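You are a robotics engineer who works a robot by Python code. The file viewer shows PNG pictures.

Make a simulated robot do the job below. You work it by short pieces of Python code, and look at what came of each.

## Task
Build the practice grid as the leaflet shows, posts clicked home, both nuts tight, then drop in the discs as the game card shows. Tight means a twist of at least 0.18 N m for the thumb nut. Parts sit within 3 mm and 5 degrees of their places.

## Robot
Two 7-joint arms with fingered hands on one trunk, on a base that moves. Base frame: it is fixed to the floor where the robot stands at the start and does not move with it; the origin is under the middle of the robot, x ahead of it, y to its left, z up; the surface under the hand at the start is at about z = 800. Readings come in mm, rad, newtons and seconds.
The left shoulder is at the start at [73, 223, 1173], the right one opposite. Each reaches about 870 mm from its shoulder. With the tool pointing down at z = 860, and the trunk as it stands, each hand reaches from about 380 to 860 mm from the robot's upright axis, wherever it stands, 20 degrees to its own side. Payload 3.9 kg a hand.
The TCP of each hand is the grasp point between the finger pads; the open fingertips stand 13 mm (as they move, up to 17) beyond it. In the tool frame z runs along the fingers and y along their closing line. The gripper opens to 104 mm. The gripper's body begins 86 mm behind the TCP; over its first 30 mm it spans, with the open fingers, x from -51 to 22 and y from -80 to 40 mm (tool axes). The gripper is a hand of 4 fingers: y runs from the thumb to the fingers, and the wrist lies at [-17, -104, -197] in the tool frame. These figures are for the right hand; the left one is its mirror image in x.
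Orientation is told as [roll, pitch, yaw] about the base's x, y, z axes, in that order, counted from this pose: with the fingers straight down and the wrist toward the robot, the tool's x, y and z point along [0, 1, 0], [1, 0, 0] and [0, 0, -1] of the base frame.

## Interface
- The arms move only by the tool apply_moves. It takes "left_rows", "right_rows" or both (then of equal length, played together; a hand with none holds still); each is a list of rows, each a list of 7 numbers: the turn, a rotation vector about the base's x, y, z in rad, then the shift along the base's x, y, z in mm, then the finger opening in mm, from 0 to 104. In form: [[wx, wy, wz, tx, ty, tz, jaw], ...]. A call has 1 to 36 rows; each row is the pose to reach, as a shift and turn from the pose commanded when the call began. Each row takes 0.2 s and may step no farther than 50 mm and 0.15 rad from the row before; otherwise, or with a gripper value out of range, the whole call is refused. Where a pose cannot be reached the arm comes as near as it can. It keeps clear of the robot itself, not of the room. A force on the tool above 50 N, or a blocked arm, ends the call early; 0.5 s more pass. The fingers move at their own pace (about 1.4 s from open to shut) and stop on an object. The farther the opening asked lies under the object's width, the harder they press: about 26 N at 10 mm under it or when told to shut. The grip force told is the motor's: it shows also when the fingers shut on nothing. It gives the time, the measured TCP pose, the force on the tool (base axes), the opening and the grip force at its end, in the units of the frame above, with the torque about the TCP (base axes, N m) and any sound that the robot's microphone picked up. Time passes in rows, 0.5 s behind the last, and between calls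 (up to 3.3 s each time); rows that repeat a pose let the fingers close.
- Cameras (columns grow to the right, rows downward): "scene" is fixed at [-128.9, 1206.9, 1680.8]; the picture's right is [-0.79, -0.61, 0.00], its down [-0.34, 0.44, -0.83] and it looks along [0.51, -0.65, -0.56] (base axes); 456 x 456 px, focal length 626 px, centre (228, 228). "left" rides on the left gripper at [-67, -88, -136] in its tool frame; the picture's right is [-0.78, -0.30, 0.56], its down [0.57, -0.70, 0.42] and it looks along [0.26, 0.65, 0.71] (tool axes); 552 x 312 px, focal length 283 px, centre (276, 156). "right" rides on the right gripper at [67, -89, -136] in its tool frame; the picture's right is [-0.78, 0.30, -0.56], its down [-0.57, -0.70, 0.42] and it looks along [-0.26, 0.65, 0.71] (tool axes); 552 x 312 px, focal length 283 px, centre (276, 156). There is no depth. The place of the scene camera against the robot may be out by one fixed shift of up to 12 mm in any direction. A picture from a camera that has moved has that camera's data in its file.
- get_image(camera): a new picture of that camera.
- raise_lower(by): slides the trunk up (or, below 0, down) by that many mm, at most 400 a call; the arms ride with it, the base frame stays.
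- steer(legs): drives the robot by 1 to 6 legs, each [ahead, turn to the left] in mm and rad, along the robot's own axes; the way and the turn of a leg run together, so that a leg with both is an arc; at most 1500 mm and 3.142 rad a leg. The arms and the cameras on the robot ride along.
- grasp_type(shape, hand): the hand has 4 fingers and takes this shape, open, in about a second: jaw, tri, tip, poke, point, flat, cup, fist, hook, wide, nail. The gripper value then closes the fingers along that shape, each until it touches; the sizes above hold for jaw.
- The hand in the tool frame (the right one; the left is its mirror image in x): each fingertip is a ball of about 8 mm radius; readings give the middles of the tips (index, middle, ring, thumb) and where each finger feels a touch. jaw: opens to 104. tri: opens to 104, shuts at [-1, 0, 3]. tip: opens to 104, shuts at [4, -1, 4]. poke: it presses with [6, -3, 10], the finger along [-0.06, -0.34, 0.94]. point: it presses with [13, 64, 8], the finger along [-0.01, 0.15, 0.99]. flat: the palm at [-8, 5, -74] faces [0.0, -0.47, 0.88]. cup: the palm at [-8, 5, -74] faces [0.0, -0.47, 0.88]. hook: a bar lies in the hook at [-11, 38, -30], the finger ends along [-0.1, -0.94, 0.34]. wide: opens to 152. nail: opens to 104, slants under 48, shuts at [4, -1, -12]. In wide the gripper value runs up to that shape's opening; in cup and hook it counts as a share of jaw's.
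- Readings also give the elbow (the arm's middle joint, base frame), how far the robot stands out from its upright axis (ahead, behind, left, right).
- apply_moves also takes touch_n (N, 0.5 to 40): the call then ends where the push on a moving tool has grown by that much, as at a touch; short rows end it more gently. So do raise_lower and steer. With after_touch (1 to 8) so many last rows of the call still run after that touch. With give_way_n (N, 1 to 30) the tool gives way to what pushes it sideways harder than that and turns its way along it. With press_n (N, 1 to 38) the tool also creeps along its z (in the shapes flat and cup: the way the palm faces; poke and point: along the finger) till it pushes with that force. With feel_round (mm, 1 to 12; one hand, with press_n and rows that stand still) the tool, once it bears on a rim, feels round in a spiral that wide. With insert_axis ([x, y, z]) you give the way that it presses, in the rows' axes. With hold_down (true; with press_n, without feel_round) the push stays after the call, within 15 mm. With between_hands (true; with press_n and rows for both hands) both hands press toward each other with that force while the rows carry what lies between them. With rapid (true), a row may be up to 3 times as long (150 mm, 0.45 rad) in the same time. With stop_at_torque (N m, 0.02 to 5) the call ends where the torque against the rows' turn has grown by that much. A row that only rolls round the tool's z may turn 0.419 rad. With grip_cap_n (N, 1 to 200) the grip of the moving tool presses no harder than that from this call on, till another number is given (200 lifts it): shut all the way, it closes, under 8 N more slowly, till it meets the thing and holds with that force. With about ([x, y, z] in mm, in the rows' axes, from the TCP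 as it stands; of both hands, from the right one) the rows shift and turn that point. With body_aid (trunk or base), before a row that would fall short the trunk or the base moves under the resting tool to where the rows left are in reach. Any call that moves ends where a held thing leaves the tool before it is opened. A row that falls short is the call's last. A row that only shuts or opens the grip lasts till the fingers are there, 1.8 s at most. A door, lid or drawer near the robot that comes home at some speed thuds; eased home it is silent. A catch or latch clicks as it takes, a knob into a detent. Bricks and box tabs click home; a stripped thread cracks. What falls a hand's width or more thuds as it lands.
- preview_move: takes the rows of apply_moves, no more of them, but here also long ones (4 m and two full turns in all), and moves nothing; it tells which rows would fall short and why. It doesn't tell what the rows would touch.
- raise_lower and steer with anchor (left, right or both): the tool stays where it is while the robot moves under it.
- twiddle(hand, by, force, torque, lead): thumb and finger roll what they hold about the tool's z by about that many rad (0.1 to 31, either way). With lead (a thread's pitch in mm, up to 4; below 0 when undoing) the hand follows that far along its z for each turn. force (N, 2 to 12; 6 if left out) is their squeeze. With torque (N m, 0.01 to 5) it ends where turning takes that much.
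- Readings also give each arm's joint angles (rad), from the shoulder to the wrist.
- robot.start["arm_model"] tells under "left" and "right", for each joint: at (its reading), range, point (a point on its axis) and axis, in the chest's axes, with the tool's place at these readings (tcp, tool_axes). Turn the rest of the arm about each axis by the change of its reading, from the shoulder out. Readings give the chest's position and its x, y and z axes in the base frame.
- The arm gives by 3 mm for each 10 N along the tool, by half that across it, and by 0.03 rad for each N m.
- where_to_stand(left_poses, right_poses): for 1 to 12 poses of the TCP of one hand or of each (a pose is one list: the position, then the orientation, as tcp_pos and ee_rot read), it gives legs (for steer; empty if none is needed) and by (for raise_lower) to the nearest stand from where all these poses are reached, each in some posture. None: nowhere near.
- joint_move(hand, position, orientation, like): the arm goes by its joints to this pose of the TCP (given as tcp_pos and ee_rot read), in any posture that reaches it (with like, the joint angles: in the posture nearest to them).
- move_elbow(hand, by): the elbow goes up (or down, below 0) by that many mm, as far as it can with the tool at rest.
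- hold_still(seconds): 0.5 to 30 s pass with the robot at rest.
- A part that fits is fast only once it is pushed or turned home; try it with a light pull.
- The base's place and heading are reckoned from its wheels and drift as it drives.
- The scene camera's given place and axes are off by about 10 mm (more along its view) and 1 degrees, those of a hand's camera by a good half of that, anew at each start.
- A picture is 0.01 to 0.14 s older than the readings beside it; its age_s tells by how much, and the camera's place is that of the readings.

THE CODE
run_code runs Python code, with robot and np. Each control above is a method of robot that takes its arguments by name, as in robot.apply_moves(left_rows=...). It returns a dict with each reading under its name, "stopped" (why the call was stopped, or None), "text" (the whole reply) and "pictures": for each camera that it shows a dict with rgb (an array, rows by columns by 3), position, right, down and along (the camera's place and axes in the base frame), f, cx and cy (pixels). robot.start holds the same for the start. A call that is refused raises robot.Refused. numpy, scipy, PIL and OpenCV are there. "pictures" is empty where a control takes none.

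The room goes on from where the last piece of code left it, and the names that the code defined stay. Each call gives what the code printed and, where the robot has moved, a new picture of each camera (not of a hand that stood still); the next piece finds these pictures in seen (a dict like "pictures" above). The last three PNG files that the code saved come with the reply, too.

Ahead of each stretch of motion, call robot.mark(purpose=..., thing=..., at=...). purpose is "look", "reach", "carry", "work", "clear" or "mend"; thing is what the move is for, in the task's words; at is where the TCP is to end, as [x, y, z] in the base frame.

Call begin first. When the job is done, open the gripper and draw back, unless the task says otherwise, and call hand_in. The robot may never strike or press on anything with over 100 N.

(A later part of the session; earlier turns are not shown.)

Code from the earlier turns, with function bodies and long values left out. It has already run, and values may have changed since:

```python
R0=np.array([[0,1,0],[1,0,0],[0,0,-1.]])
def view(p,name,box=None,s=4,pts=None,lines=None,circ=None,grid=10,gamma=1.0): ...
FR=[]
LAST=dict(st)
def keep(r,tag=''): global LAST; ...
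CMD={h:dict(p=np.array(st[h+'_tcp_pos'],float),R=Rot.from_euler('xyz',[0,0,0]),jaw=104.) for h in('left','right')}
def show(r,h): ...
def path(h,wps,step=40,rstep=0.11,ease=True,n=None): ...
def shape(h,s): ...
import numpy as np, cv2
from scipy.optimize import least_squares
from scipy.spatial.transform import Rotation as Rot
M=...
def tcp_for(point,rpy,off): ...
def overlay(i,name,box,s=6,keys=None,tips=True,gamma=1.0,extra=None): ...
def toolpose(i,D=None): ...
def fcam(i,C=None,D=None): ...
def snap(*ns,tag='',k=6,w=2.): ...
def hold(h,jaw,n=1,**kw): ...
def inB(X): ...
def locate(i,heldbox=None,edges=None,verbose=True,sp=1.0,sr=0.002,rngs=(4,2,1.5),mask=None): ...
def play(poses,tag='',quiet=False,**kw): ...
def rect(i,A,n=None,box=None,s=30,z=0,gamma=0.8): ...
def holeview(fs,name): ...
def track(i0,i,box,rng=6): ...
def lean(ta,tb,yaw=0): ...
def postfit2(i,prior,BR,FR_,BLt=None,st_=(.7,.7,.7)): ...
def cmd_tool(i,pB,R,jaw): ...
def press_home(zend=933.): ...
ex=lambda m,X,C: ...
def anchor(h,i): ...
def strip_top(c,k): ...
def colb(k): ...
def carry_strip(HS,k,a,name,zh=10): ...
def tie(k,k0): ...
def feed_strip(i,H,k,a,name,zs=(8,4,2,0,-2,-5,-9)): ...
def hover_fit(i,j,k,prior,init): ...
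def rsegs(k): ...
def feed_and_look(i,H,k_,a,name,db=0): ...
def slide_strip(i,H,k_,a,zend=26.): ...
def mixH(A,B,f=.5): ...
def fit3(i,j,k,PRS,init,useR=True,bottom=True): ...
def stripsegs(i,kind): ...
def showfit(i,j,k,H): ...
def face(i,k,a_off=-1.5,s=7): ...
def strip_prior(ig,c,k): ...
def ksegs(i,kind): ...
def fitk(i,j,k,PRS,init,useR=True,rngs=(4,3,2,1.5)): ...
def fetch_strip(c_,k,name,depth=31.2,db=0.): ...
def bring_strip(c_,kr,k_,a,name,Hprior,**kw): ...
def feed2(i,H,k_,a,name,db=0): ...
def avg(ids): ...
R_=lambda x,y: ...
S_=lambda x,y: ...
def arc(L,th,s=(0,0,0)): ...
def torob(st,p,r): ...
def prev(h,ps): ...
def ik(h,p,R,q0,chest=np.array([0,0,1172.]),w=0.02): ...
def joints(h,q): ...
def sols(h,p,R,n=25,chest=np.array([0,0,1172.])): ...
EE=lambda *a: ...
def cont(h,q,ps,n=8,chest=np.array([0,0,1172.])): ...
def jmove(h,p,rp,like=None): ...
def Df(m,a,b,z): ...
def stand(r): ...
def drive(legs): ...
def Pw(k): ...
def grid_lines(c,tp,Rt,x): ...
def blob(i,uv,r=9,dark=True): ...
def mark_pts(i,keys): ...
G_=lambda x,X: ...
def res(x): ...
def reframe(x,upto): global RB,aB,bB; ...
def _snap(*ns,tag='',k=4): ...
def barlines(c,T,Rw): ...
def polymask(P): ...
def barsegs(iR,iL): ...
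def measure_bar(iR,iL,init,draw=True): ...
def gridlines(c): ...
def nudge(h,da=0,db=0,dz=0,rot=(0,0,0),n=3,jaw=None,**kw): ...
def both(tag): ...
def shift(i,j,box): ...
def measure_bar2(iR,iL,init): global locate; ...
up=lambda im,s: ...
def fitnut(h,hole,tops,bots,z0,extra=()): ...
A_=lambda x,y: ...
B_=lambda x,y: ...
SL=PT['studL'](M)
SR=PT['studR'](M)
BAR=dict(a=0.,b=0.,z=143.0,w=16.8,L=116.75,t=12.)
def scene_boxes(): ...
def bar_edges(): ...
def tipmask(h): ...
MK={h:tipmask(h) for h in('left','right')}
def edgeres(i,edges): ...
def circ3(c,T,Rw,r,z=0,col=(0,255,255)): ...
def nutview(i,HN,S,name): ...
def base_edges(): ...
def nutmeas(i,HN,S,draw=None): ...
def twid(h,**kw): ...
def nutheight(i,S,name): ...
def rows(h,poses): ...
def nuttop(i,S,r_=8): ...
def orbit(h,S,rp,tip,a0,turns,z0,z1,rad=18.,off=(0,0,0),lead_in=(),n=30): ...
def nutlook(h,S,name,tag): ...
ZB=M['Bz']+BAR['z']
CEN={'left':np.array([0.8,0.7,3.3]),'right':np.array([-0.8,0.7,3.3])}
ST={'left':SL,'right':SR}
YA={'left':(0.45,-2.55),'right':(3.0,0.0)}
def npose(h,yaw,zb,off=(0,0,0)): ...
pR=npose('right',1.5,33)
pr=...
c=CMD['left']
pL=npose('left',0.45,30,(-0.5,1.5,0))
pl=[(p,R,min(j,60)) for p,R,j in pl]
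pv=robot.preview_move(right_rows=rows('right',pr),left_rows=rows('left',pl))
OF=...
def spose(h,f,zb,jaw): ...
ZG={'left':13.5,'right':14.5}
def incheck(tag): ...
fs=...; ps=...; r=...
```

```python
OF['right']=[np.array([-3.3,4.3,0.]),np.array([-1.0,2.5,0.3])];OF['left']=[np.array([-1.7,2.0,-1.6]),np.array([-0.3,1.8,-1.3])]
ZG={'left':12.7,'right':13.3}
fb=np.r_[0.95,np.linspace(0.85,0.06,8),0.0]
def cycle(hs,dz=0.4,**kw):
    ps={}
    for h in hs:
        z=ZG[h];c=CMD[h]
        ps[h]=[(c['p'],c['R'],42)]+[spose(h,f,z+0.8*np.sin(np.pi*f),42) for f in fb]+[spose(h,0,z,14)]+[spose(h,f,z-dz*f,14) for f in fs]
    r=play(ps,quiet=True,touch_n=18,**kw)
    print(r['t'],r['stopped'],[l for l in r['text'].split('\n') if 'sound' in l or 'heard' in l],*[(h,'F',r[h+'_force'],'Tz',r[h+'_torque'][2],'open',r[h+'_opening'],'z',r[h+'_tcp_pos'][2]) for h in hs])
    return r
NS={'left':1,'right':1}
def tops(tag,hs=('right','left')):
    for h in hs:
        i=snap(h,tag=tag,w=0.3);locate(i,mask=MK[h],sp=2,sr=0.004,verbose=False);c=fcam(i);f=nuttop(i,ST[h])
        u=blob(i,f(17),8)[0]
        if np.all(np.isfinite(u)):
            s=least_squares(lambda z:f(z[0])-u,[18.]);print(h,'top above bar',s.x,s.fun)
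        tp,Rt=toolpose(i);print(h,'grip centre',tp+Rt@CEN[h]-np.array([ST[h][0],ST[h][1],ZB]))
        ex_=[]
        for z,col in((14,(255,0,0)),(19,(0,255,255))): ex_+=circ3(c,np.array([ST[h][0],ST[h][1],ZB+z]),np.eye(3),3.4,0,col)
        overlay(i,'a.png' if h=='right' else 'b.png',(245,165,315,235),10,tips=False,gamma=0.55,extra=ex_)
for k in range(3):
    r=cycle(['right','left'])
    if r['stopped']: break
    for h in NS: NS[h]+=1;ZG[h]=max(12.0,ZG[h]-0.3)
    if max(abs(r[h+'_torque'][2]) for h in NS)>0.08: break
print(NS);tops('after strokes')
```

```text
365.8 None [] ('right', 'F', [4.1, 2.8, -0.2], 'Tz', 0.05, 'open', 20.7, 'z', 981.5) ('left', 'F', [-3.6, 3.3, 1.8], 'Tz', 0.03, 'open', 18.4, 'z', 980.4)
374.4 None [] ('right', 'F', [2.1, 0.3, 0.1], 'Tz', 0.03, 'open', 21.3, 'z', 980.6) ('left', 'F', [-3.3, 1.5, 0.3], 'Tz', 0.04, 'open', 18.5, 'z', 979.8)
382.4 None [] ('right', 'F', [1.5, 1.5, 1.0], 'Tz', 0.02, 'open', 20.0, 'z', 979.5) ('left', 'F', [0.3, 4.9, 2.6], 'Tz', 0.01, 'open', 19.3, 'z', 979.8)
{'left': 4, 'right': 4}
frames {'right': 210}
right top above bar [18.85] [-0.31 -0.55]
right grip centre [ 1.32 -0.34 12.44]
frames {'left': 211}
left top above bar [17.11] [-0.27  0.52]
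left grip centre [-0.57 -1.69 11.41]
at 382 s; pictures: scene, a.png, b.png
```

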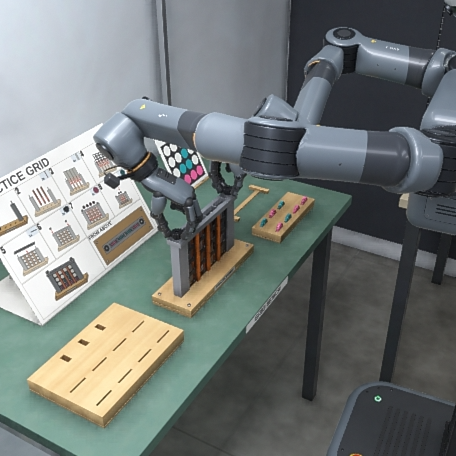

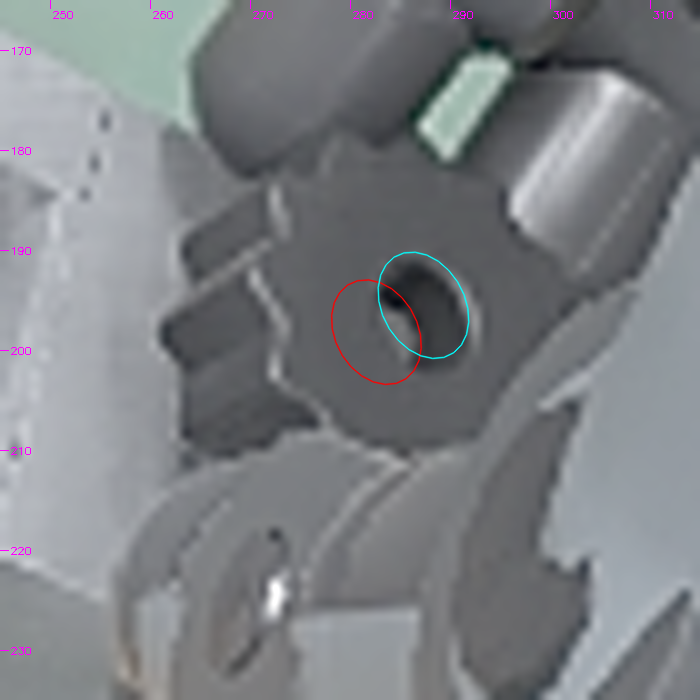

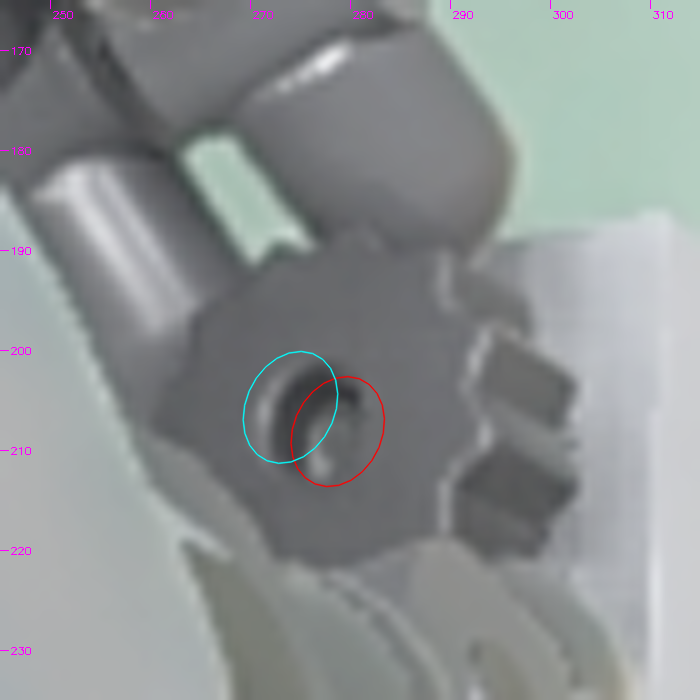

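```python
OF['left'][1]=np.array([0.2,0.6,-1.5]);OF['right'][1]=np.array([-1.5,2.0,0.3]);ZG={'left':12.2,'right':12.4}
for k in range(5):
    r=cycle(['right','left'],dz=0.3)
    if r['stopped']: break
    for h in NS: NS[h]+=1;ZG[h]=max(11.6,ZG[h]-0.3)
    if max(abs(r[h+'_torque'][2]) for h in NS)>0.08: break
print(NS);tops('after strokes')
```

```text
390.3 None [] ('right', 'F', [0.8, 1.6, 1.2], 'Tz', 0.08, 'open', 19.4, 'z', 981.2) ('left', 'F', [0.6, 2.9, 0.7], 'Tz', -0.01, 'open', 19.6, 'z', 980.7)
397.8 None [] ('right', 'F', [0.3, 1.5, 0.6], 'Tz', 0.0, 'open', 21.3, 'z', 980.4) ('left', 'F', [3.5, 2.4, 2.2], 'Tz', 0.05, 'open', 22.2, 'z', 979.8)
405.5 None [] ('right', 'F', [-0.1, 1.5, 0.1], 'Tz', 0.02, 'open', 19.5, 'z', 980.3) ('left', 'F', [0.8, 0.9, 0.3], 'Tz', 0.14, 'open', 20.2, 'z', 979.8)
{'left': 7, 'right': 7}
frames {'right': 212}
right grip centre [ 1.63 -0.34 11.96]
frames {'left': 213}
left top above bar [17.08] [-0.13  0.25]
left grip centre [-1.82 -1.17 10.78]
at 406 s; pictures: scene, a.png, b.png
```

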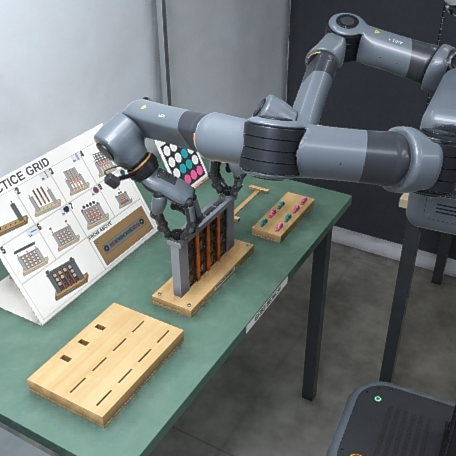

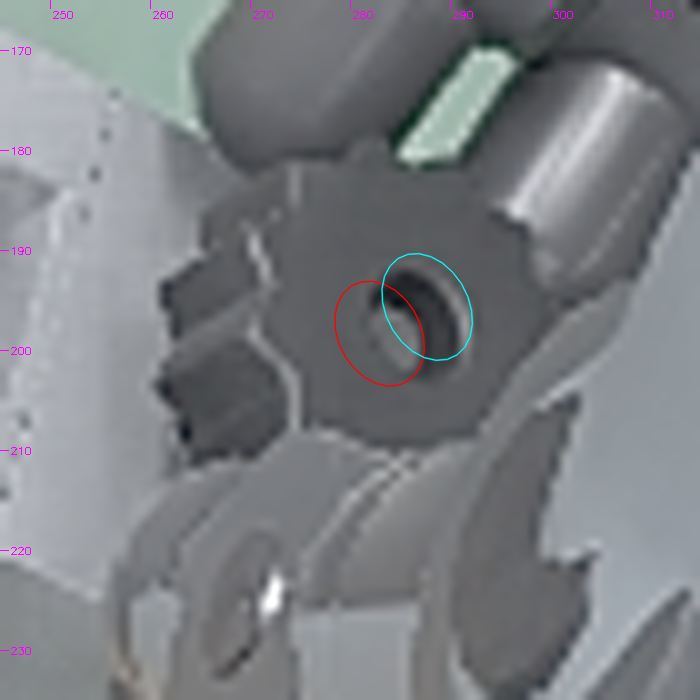

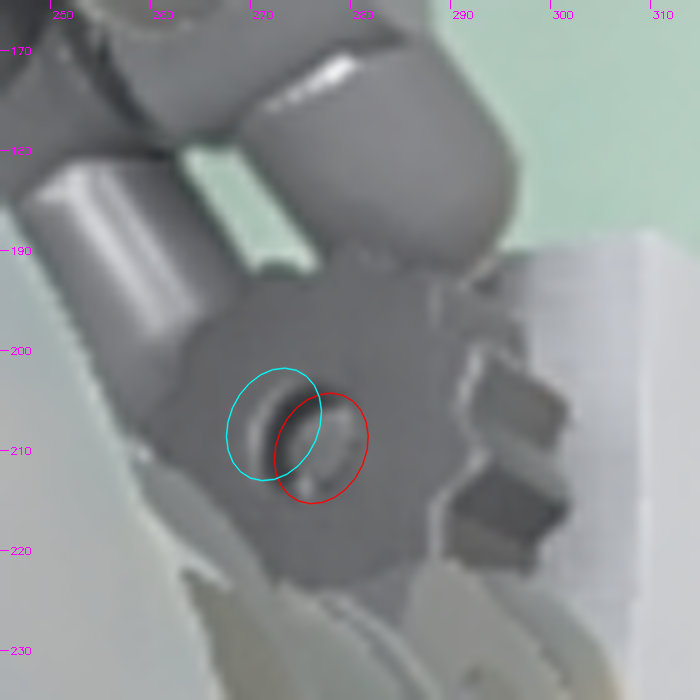

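```python
robot.mark(purpose='work',thing='left thumb nut',at=[float(x) for x in CMD['left']['p']])
r=hold('left',6,n=3,grip_cap_n=22)
t0=r['left_torque'][2];i0=snap('left',tag='before tighten',w=0.3)
def tighten(h,grow,step=0.025,n=24):
    c=CMD[h];cen=c['p']+c['R'].as_matrix()@R0@CEN[h];ps=[]
    for k in range(1,n+1):
        Q=Rot.from_rotvec([0,0,-step*k]);ps.append((cen+Q.apply(c['p']-cen),Q*c['R'],c['jaw']))
    r=robot.apply_moves(**{h+'_rows':rows(h,ps)},stop_at_torque=grow);keep(r)
    y=r[h+'_ee_rot'][2];Q=Rot.from_rotvec([0,0,(y-c['R'].as_euler('xyz')[2]+np.pi)%(2*np.pi)-np.pi]) if r['stopped'] else ps[-1][1]*c['R'].inv()
    CMD[h]=dict(p=cen+Q.apply(c['p']-cen),R=Q*c['R'],jaw=c['jaw']);show(r,h);print('turned',Q.as_rotvec()[2]);return r
r=tighten('left',max(0.08,0.28-t0))
i1=snap('left',tag='after tighten',w=0.3)
cv=np.hstack([FR[i]['p']['rgb'][170:245,245:320] for i in(i0,i1)]);view(cv,'b.png',None,10,gamma=0.55,grid=0)
```

```text
{'t': 406.4, 'stopped': None, 'left_tcp_pos': [590.7, 433.5, 980.0], 'left_ee_rot': [-0.004, -0.002, -2.548], 'left_force': [0.9, 1.7, 0.3], 'left_mean force': [1.17, 1.26, 0.45], 'left_torque': [-0.03, 0.01, 0.14], 'left_opening': 17.0, 'left_gripper_force': 21.7, 'left_fingertips': [[-8.3, 14.4, 4.3], [11.2, 15.2, 2.8], [30.1, -4.4, -63.4], [-0.1, -17.1, 2.0]], 'left_touch': [[-5.8, 9.6, 4.8], [8.5, 10.8, 2.8], None, [1.8, -13.1, 2.3]], 'left_elbow': [344.0, 468.8, 1253.9]}
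left joints allow a turn about the tool's z of: [0.873, -3.491] | stops so far: 2, the hardest at 53 N
cmd [590.76 432.57 980.94]
frames {'left': 214}
{'t': 414.1, 'stopped': 'stopped in row 22 (left hand): the torque grew by the amount asked; the commanded pose is now the measured one', 'left_tcp_pos': [591.7, 439.0, 978.9], 'left_ee_rot': [-0.007, -0.008, -3.06], 'left_force': [1.5, 3.9, 0.5], 'left_torque': [-0.02, 0.03, 0.31], 'left_opening': 17.2, 'left_gripper_force': 22.0, 'left_fingertips': [[-8.0, 13.3, 3.9], [10.9, 15.6, 4.3], [29.8, -3.4, -63.0], [1.2, -18.2, 2.0]], 'left_touch': [[-5.3, 8.2, 3.5], [8.4, 12.3, 3.7], None, [2.6, -13.2, 1.2]], 'left_elbow': [353.6, 457.5, 1252.5]}
left joints allow a turn about the tool's z of: [0.349, -4.014] | stops so far: 2, the hardest at 53 N | stopped in row 22 (left hand): the torque grew by the amount asked; the commanded pose is now the measured one
turned -0.5100000000000002
frames {'left': 215}
at 414 s; pictures: scene, left, b.png
```

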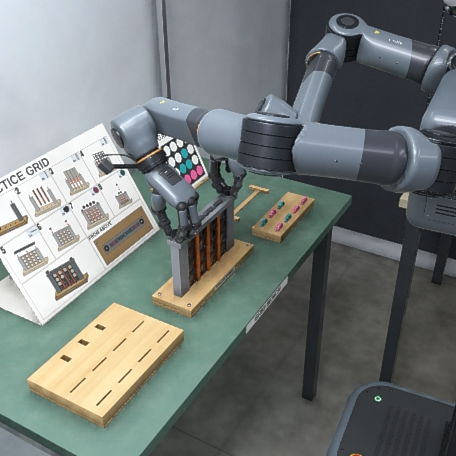

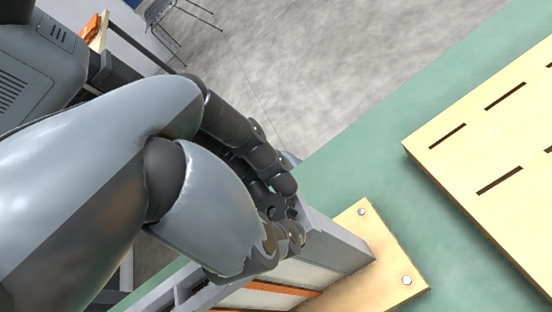

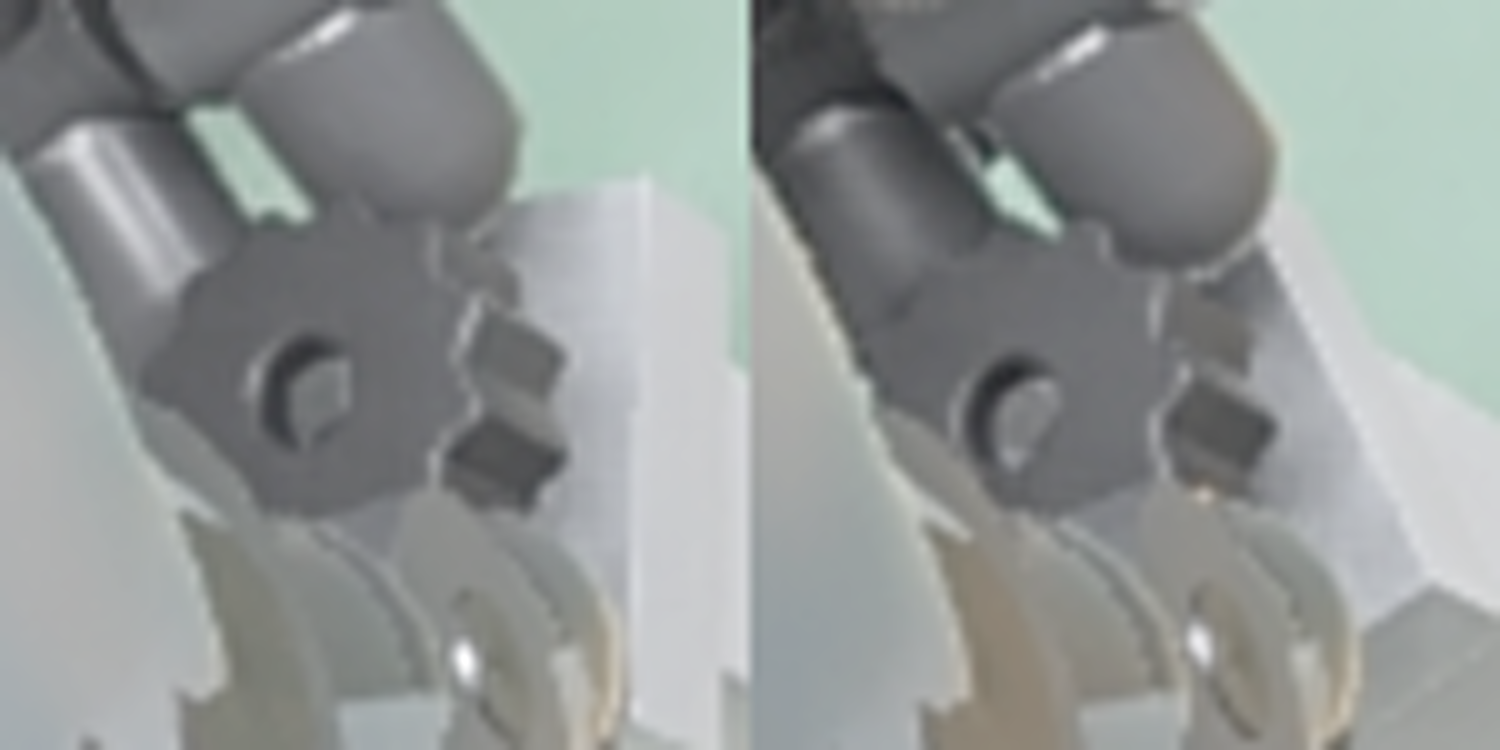

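```python
CMD['left']=dict(p=np.array(LAST['left_tcp_pos']),R=EE(*LAST['left_ee_rot']),jaw=6)
c=CMD['left'];y0=LAST['left_ee_rot'][2];pw=np.array([585,452,1022.])
pl=[(c['p'],EE(0,0,y0+0.08),46),(c['p']+[0,-1,10],EE(0,0,y0+0.12),46),(c['p']+[-2,2,28],EE(0,0,y0+0.2),46),(pw,EE(0,0,y0+0.33),46)]+[(pw,EE(0,0,y),46) for y in np.linspace(y0+0.33,0.0,13)[1:]]
def cyc_poses(h,dz=0.3):
    z=ZG[h];c=CMD[h]
    return [(c['p'],c['R'],42)]+[spose(h,f,z+0.8*np.sin(np.pi*f),42) for f in fb]+[spose(h,0,z,14)]+[spose(h,f,z-dz*f,14) for f in fs]
robot.mark(purpose='work',thing='right thumb nut',at=[float(x) for x in CMD['right']['p']])
r=play({'right':cyc_poses('right'),'left':pl},touch_n=18,grip_cap_n=8)
NS['right']+=1
if not r['stopped'] and abs(r['right_torque'][2])<0.09:
    for k in range(5):
        r=cycle(['right'],dz=0.2);NS['right']+=1
        if r['stopped'] or abs(r['right_torque'][2])>0.09: break
print(NS);tops('after strokes',('right',))
iL=nutlook('left',SL,'b.png','left nut done')
```

```text
{'t': 421.5, 'stopped': None, 'right_tcp_pos': [618.3, 228.3, 979.7], 'right_ee_rot': [0.006, -0.008, 0.001], 'right_force': [1.7, 0.9, -0.3], 'right_torque': [-0.01, -0.02, 0.02], 'right_opening': 19.9, 'right_gripper_force': 7.7, 'right_fingertips': [[8.4, 17.7, 3.5], [-10.6, 17.4, 3.9], [-29.9, -5.5, -64.8], [-0.4, -18.2, 2.5]], 'right_touch': [[5.1, 11.8, 4.3], [-8.8, 10.4, 4.1], None, [-0.6, -12.6, 2.2]], 'right_elbow': [536.5, -123.9, 1284.6]}
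left joints allow a turn about the tool's z of: [3.316, -2.443] | right joints allow a turn about the tool's z of: [1.396, -3.491] | stops so far: 2, the hardest at 53 N
cmd [620.01 227.1  979.14]
{'t': 421.5, 'stopped': None, 'left_tcp_pos': [586.1, 449.2, 1023.9], 'left_ee_rot': [0.003, 0.006, -0.004], 'left_force': [0.2, 0.6, 0.7], 'left_torque': [-0.02, 0.01, -0.03], 'left_opening': 46.0, 'left_gripper_force': 0.0, 'left_fingertips': [[-9.7, 29.4, 4.0], [11.3, 30.9, 3.6], [30.2, -6.8, -54.1], [0.3, -32.0, 2.6]], 'left_elbow': [137.2, 520.0, 1280.8]}
left joints allow a turn about the tool's z of: [3.316, -2.443] | right joints allow a turn about the tool's z of: [1.396, -3.491] | stops so far: 2, the hardest at 53 N
cmd [ 585.  452. 1022.]
429.3 None [] ('right', 'F', [2.9, 3.6, 0.3], 'Tz', 0.21, 'open', 20.3, 'z', 979.6)
{'left': 7, 'right': 9}
frames {'right': 216}
right grip centre [ 1.71  0.55 12.3 ]
frames {'left': 217}
(282, 159, 372, 249) true-cmd [ 0.79 -2.28  1.25]
at 429 s; pictures: scene, left, a.png, b.png
```

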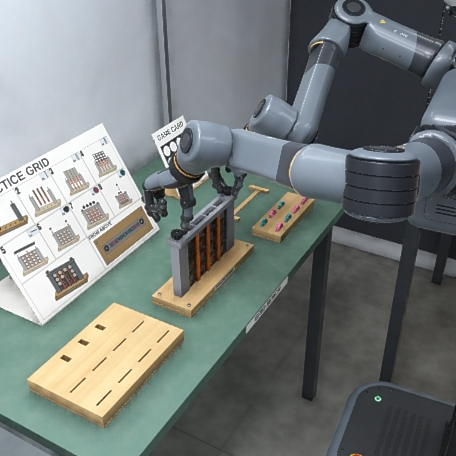

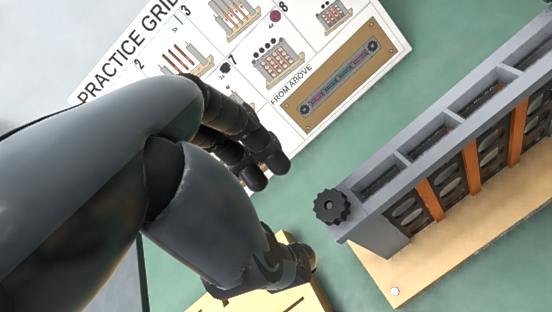

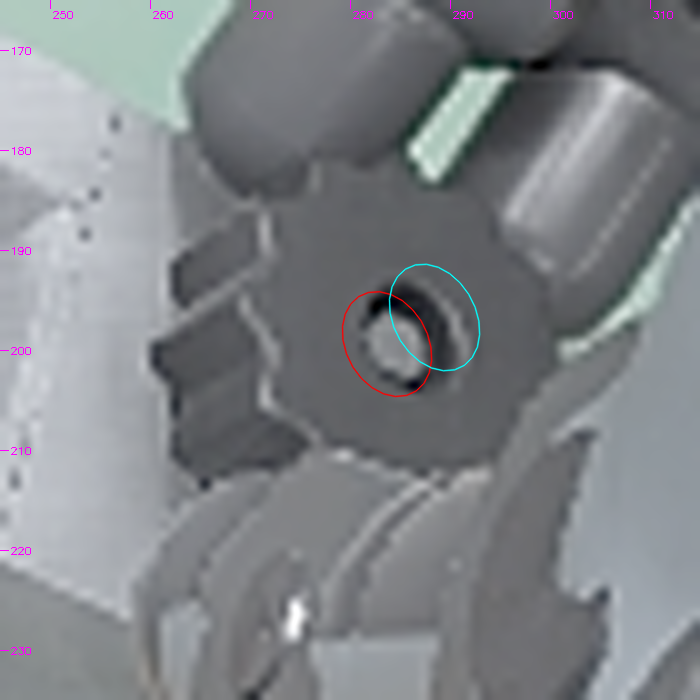

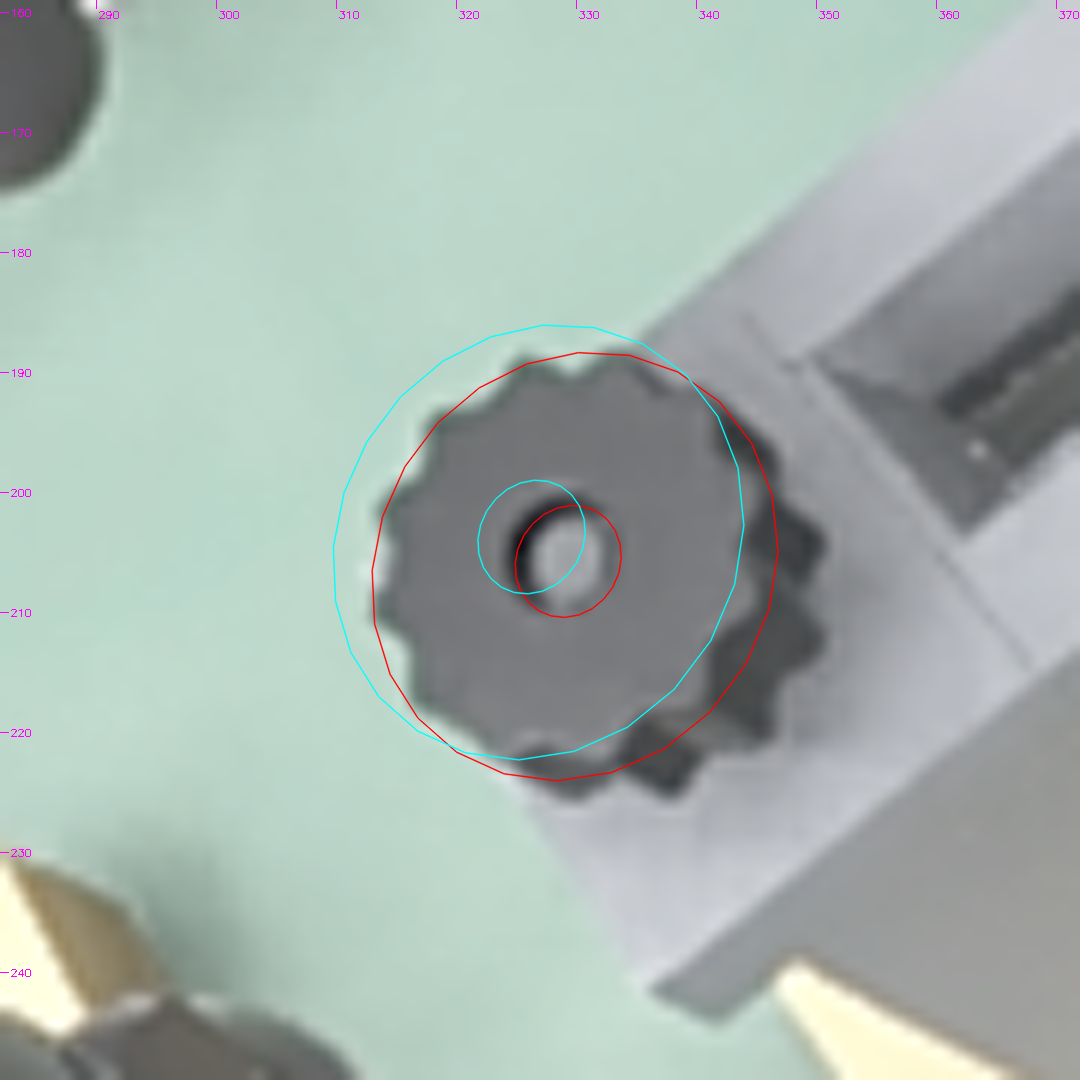

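```python
r=hold('right',6,n=4,grip_cap_n=22)
t0=r['right_torque'][2];i0=snap('right',tag='before tighten',w=0.3)
r=tighten('right',float(np.clip(0.30-t0,0.09,0.16)),n=20)
i1=snap('right',tag='after tighten',w=0.3)
cv=np.hstack([FR[i]['p']['rgb'][165:240,245:320] for i in(i0,i1)]);view(cv,'b.png',None,10,gamma=0.55,grid=0)
```

```text
{'t': 430.2, 'stopped': None, 'right_tcp_pos': [617.7, 230.2, 979.6], 'right_ee_rot': [0.001, -0.005, 0.004], 'right_force': [2.3, 2.7, 0.5], 'right_mean force': [2.73, 3.18, -0.11], 'right_torque': [0.0, -0.06, 0.18], 'right_opening': 17.6, 'right_gripper_force': 21.6, 'right_fingertips': [[8.4, 15.0, 3.6], [-11.2, 16.7, 4.3], [-30.4, -4.1, -63.7], [-2.0, -17.0, 2.3]], 'right_touch': [[4.5, 12.4, 3.7], [-9.5, 12.4, 3.7], None, [-1.0, -11.1, 1.5]], 'right_elbow': [534.5, -120.6, 1291.9]}
right joints allow a turn about the tool's z of: [1.396, -3.491] | stops so far: 2, the hardest at 53 N
cmd [620.01 227.1  979.24]
frames {'right': 218}
{'t': 435.3, 'stopped': None, 'right_tcp_pos': [621.4, 233.5, 979.2], 'right_ee_rot': [0.005, -0.008, -0.492], 'right_force': [6.1, 8.1, 1.4], 'right_torque': [-0.02, -0.06, 0.2], 'right_opening': 17.4, 'right_gripper_force': 21.5, 'right_fingertips': [[7.9, 13.1, 3.4], [-11.0, 18.1, 4.0], [-29.4, -4.2, -64.8], [-1.4, -15.8, 2.4]], 'right_touch': [[4.3, 10.1, 2.9], [-9.3, 13.9, 4.2], None, [-1.9, -10.9, 1.6]], 'right_elbow': [525.9, -72.5, 1276.3]}
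right joints allow a turn about the tool's z of: [1.047, -4.014] | stops so far: 2, the hardest at 53 N
turned -0.5000000000000001
frames {'right': 219}
at 435 s; pictures: scene, right, b.png
```

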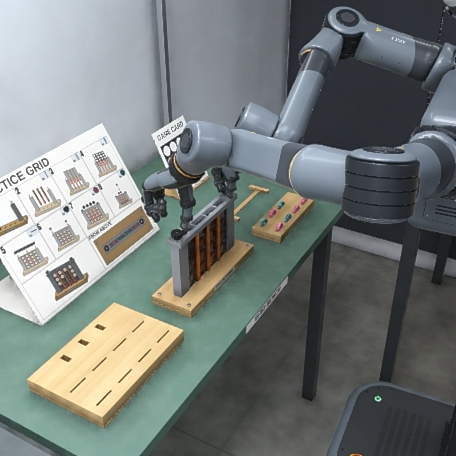

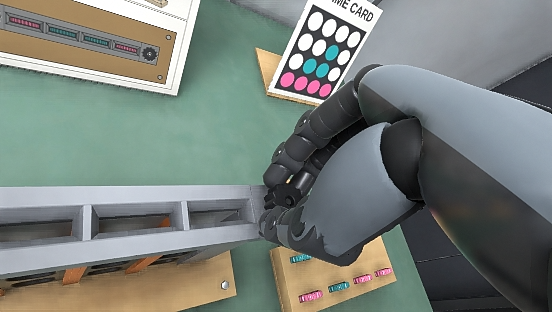

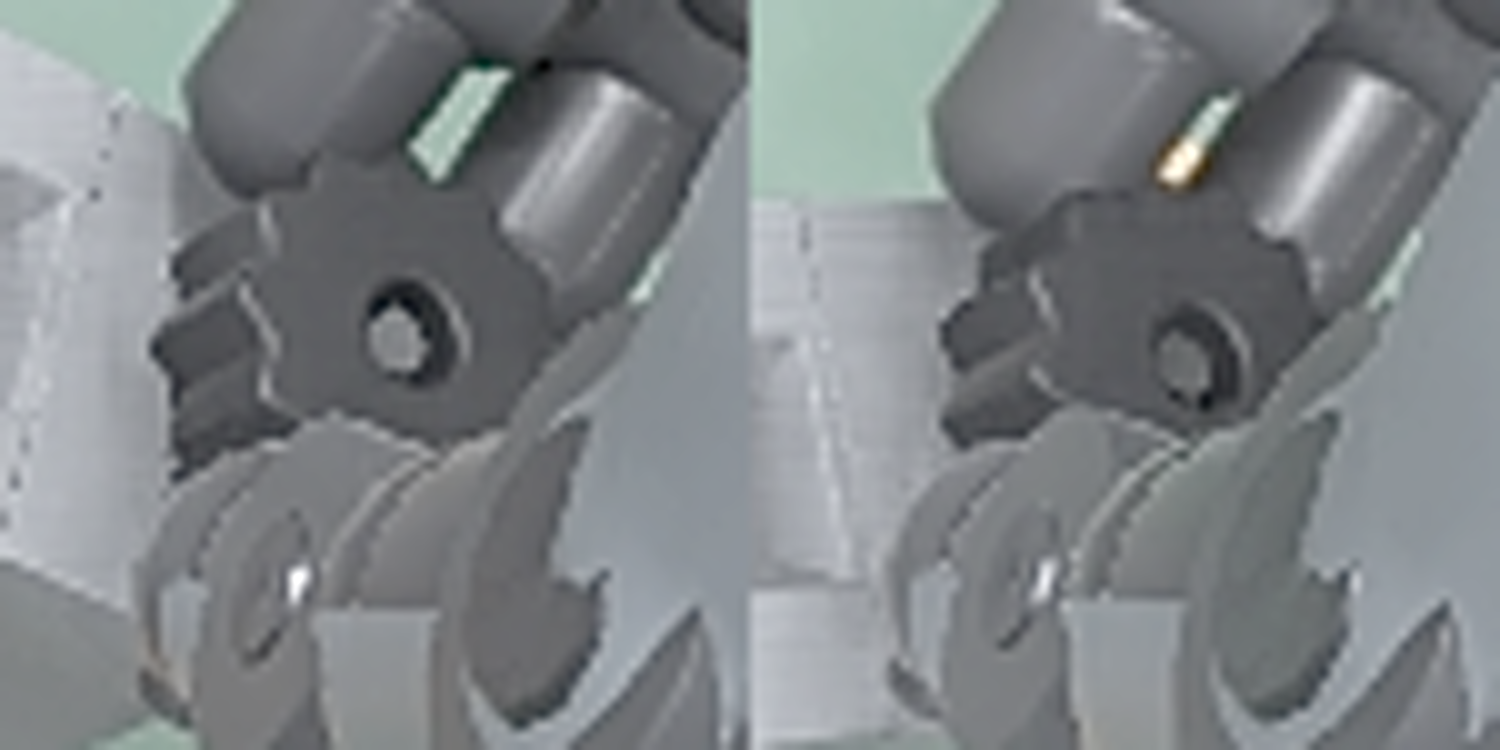

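```python
c=CMD['right'];f1=1-0.7/3
ps=[(c['p'],c['R'],38)]+[spose('right',f,10.8,38) for f in(1.1,1.02,0.93,0.85,0.79,f1)]
r=play({'right':ps},touch_n=18)
i=snap('right',tag='regrip',w=0.3);locate(i,mask=MK['right'],sp=2,sr=0.004,verbose=False);tp,Rt=toolpose(i)
e=tp+Rt@CEN['right']-np.array([SR[0],SR[1],ZB]);print('grip centre - axis',e)
c_=fcam(i);ex_=circ3(c_,np.array([SR[0],SR[1],ZB+15]),np.eye(3),3.4)+circ3(c_,np.array([SR[0],SR[1],ZB+15]),np.eye(3),13)
overlay(i,'a.png',(235,140,335,270),9,tips=True,gamma=0.55,extra=ex_)
```

```text
{'t': 439.1, 'stopped': None, 'right_tcp_pos': [619.7, 227.8, 977.7], 'right_ee_rot': [0.003, -0.005, 0.705], 'right_force': [0.0, -0.1, -0.2], 'right_torque': [0.0, 0.0, 0.04], 'right_opening': 39.1, 'right_gripper_force': 0.0, 'right_fingertips': [[8.8, 27.0, 3.4], [-9.9, 26.4, 4.3], [-29.9, -7.4, -53.6], [-0.6, -28.0, 2.4]], 'right_elbow': [541.9, -188.2, 1285.9]}
right joints allow a turn about the tool's z of: [2.269, -2.793] | stops so far: 2, the hardest at 53 N
cmd [620.08 225.93 978.71]
frames {'right': 220}
grip centre - axis [ 2.08  0.21 11.09]
at 439 s; pictures: scene, right, a.png
```

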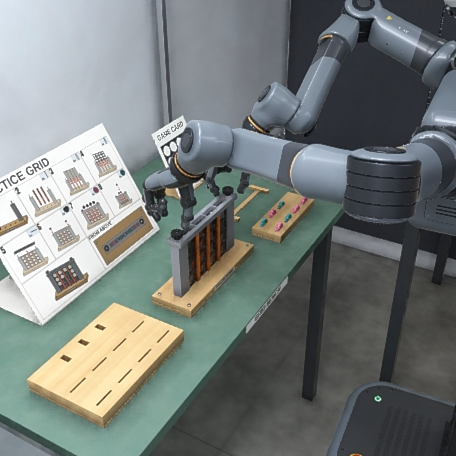

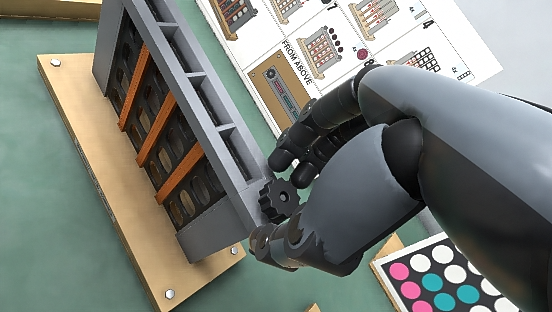

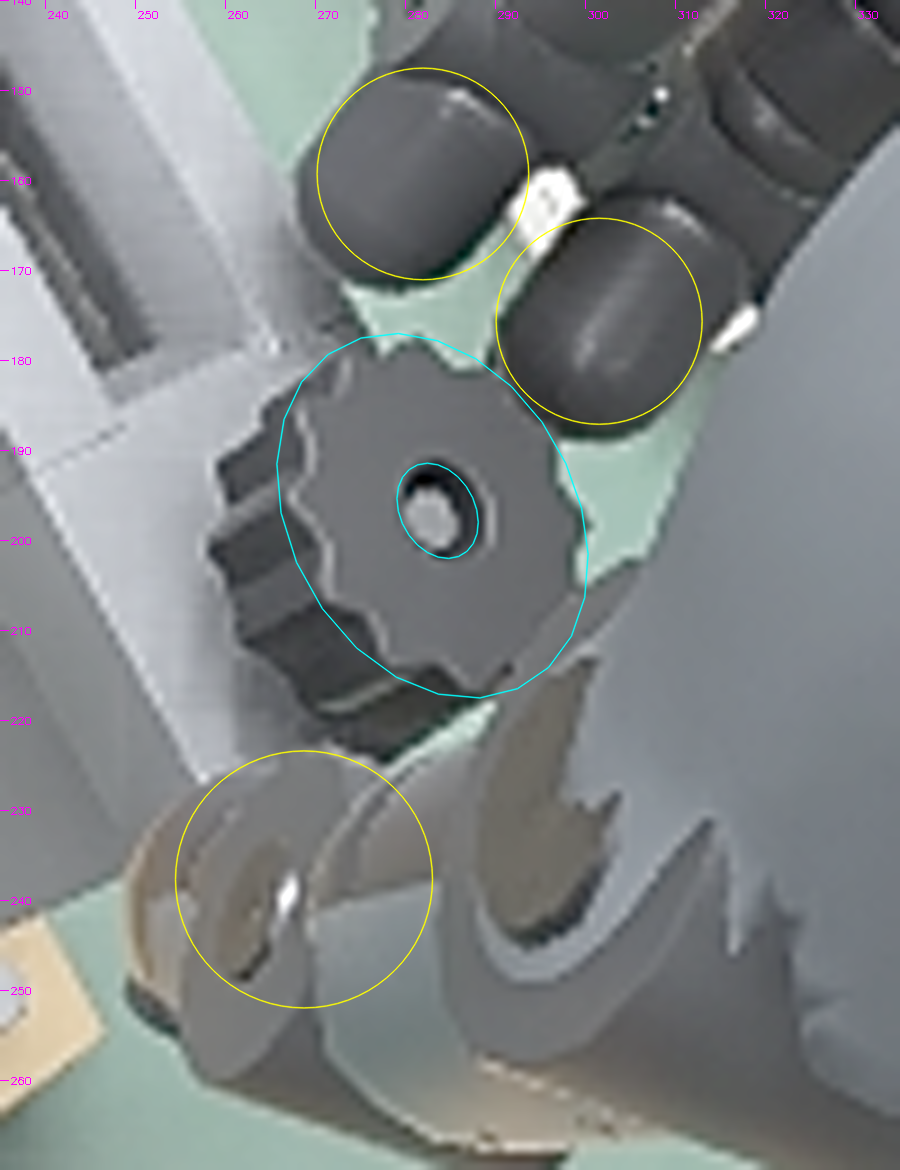

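```python
r=nudge('right',-0.8,0,0,n=1,jaw=30,quiet=True)
r=hold('right',4,n=3,grip_cap_n=27)
i0=snap('right',tag='before tighten',w=0.3)
if not r['stopped']:
    r=tighten('right',0.28,step=0.05,n=18)
    i1=snap('right',tag='after tighten',w=0.3)
    cv=np.hstack([FR[i]['p']['rgb'][165:240,245:320] for i in(i0,i1)]);view(cv,'b.png',None,10,gamma=0.55,grid=0)
```

```text
{'t': 441.9, 'stopped': None, 'right_tcp_pos': [617.4, 230.7, 979.5], 'right_ee_rot': [0.006, -0.004, 0.707], 'right_force': [0.5, 4.9, 0.4], 'right_mean force': [0.03, 2.45, 0.66], 'right_torque': [-0.01, -0.03, 0.03], 'right_opening': 13.0, 'right_gripper_force': 25.1, 'right_fingertips': [[7.8, 11.4, 3.4], [-11.1, 15.0, 2.5], [-29.9, -7.0, -61.5], [1.5, -14.8, 2.1]], 'right_touch': [[4.2, 9.3, 4.2], [-9.6, 10.7, 3.1], None, [1.0, -11.8, 2.2]], 'right_elbow': [539.9, -186.1, 1285.8]}
right joints allow a turn about the tool's z of: [2.094, -2.793] | stops so far: 2, the hardest at 53 N
cmd [619.28 225.82 978.71]
frames {'right': 221}
{'t': 447.9, 'stopped': None, 'right_tcp_pos': [621.6, 237.8, 980.3], 'right_ee_rot': [0.009, -0.004, -0.181], 'right_force': [5.5, 17.8, -0.5], 'right_torque': [-0.01, -0.08, 0.17], 'right_opening': 10.0, 'right_gripper_force': 16.5, 'right_fingertips': [[6.4, 3.7, 2.3], [-11.5, 16.7, 5.5], [-29.6, -4.6, -64.9], [3.9, -7.7, 0.4]], 'right_touch': [[1.6, 2.9, 2.6], [-12.2, 12.6, 5.1], None, [0.2, -6.5, 0.8]], 'right_elbow': [531.2, -100.0, 1284.3]}
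right joints allow a turn about the tool's z of: [1.222, -3.665] | stops so far: 2, the hardest at 53 N
turned -0.9
frames {'right': 222}
at 448 s; pictures: scene, right, left, b.png
```

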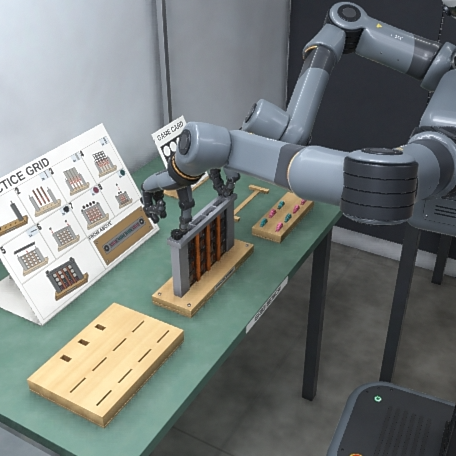

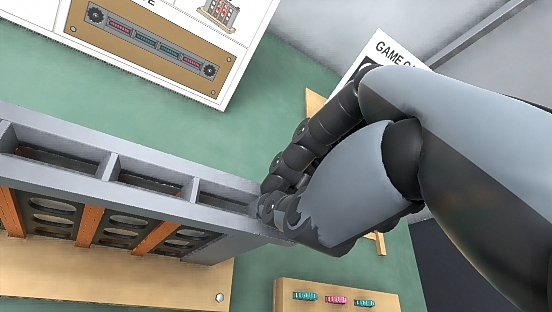

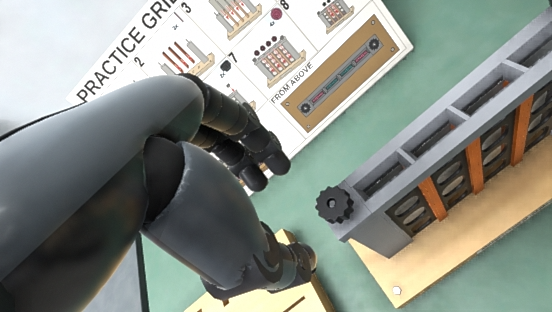

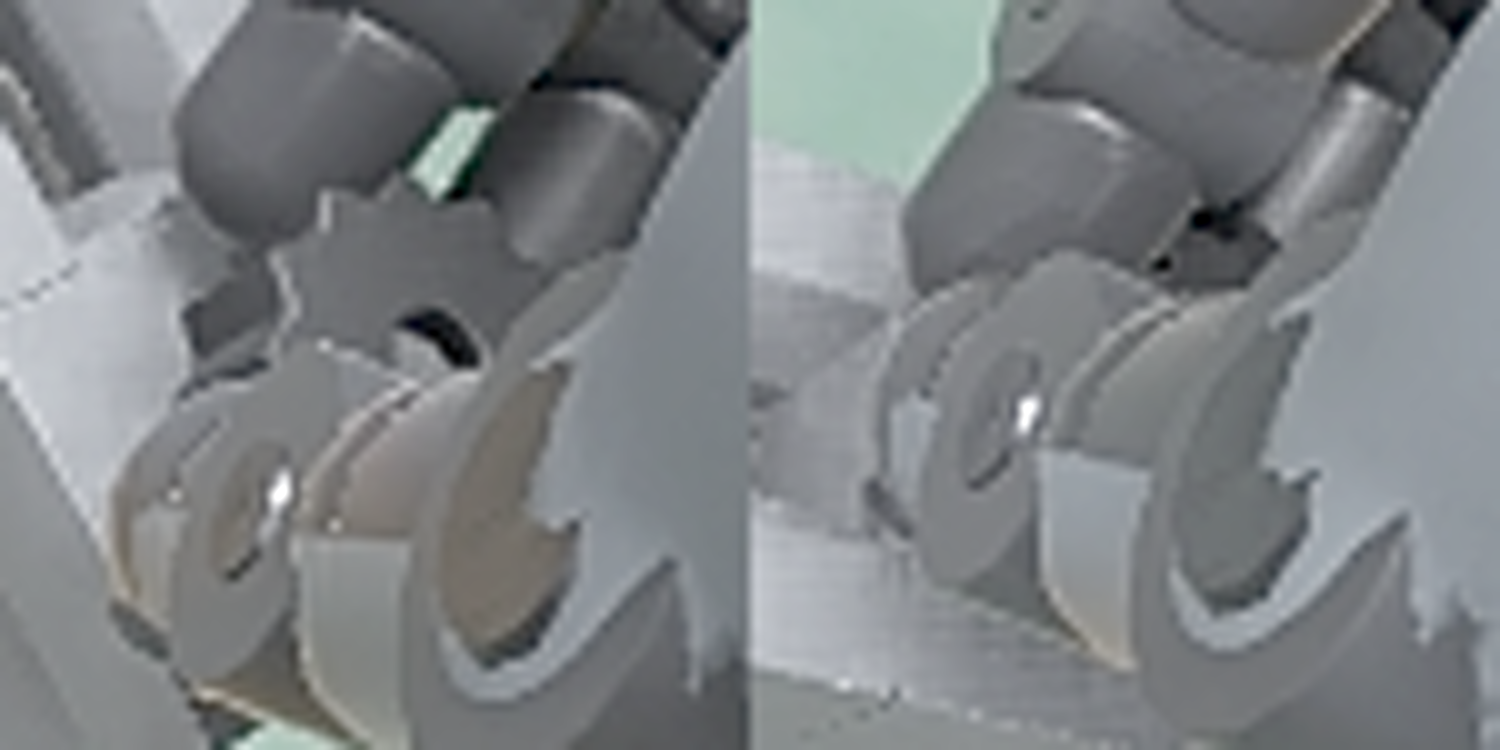

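```python
c=CMD['right'];pk=np.array([600,-310,1060.])
pr=[(c['p']+[1,4,0],c['R'],30),(c['p']+[0,2,0],c['R'],50)]
sv=dict(CMD['right']);CMD['right']=dict(p=c['p']+[0,2,0],R=c['R'],jaw=50)
pr+=path('right',[(c['p']+[0,0,32],EE(0,0,-0.1),50),((660,80,1045),(0,0,0.3),50),((670,-130,1060),(0,0,0.55),50),(pk,(0,0,0.6),50)],42,0.11,True,None);CMD['right']=sv
ST['leftR']=SR
tgt=tcp_for([SR[0],SR[1],ZB+34],(0,0,0.25),CEN['left'])
pl=[(CMD['left']['p'],CMD['left']['R'],46)]*7+path('left',[(tgt+[-6,40,18],(0,0,0.2),46),(tgt,(0,0,0.25),44)],32,0.1,True,len(pr)-7)
pv=robot.preview_move(right_rows=rows('right',pr),left_rows=rows('left',pl));print(len(pr),pv['text'])
if 'every row is in reach' in pv['text']:
    robot.mark(purpose='mend',thing='right thumb nut',at=[float(x) for x in tgt])
    r=play({'right':pr[:2]},quiet=True);print(r['stopped'],r['right_force'],r['right_opening'])
    if r['stopped']: print('check')
    else:
        r=play({'right':pr[2:],'left':pl[2:]});print(r['right_joint angles'])
        iL=nutlook('left',SR,'b.png','left over right nut')
```

```text
19 every row is in reach
left fingertips at the last pose, as now bent (base frame): [[649.0, 222.0, 998.0], [645.0, 242.0, 998.0], [604.0, 252.0, 1057.0], [587.0, 216.0, 1001.0]]
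right fingertips at the last pose, as now bent (base frame): [[598.0, -300.0, 1059.0], [619.0, -307.0, 1056.0], [612.0, -335.0, 1126.0], [590.0, -309.0, 1060.0]]
None [0.2, 4.2, 1.1] 23.9
{'t': 453.5, 'stopped': None, 'right_tcp_pos': [599.5, -305.9, 1057.3], 'right_ee_rot': [0.007, -0.002, 0.606], 'right_force': [0.2, -0.1, 0.3], 'right_torque': [0.01, 0.0, 0.0], 'right_opening': 51.0, 'right_gripper_force': 0.0, 'right_fingertips': [[10.0, 32.7, 4.0], [-11.5, 33.0, 4.2], [-30.6, -6.4, -53.9], [-0.5, -33.8, 2.9]], 'right_elbow': [180.5, -453.5, 1223.1]}
left joints allow a turn about the tool's z of: [4.189, -2.269] | right joints allow a turn about the tool's z of: [0.175, -3.142] | stops so far: 2, the hardest at 53 N
cmd [ 600. -310. 1060.]
{'t': 453.5, 'stopped': None, 'left_tcp_pos': [618.5, 223.5, 1002.6], 'left_ee_rot': [0.002, 0.007, 0.242], 'left_force': [0.7, 0.7, 0.8], 'left_torque': [-0.01, 0.02, -0.02], 'left_opening': 44.3, 'left_gripper_force': 0.1, 'left_fingertips': [[-8.8, 29.0, 3.4], [11.8, 29.2, 3.7], [30.2, -6.8, -54.1], [0.2, -30.7, 3.5]], 'left_elbow': [303.4, 475.3, 1302.4]}
left joints allow a turn about the tool's z of: [4.189, -2.269] | right joints allow a turn about the tool's z of: [0.175, -3.142] | stops so far: 2, the hardest at 53 N
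cmd [ 618.73  227.36 1002.14]
[1.874, 2.536, -1.768, 2.423, 1.878, -1.033, -0.159]
frames {'left': 223}
(245, 170, 335, 260) true-cmd [-0.62 -2.37  0.15]
at 454 s; pictures: scene, right, left, b.png
```

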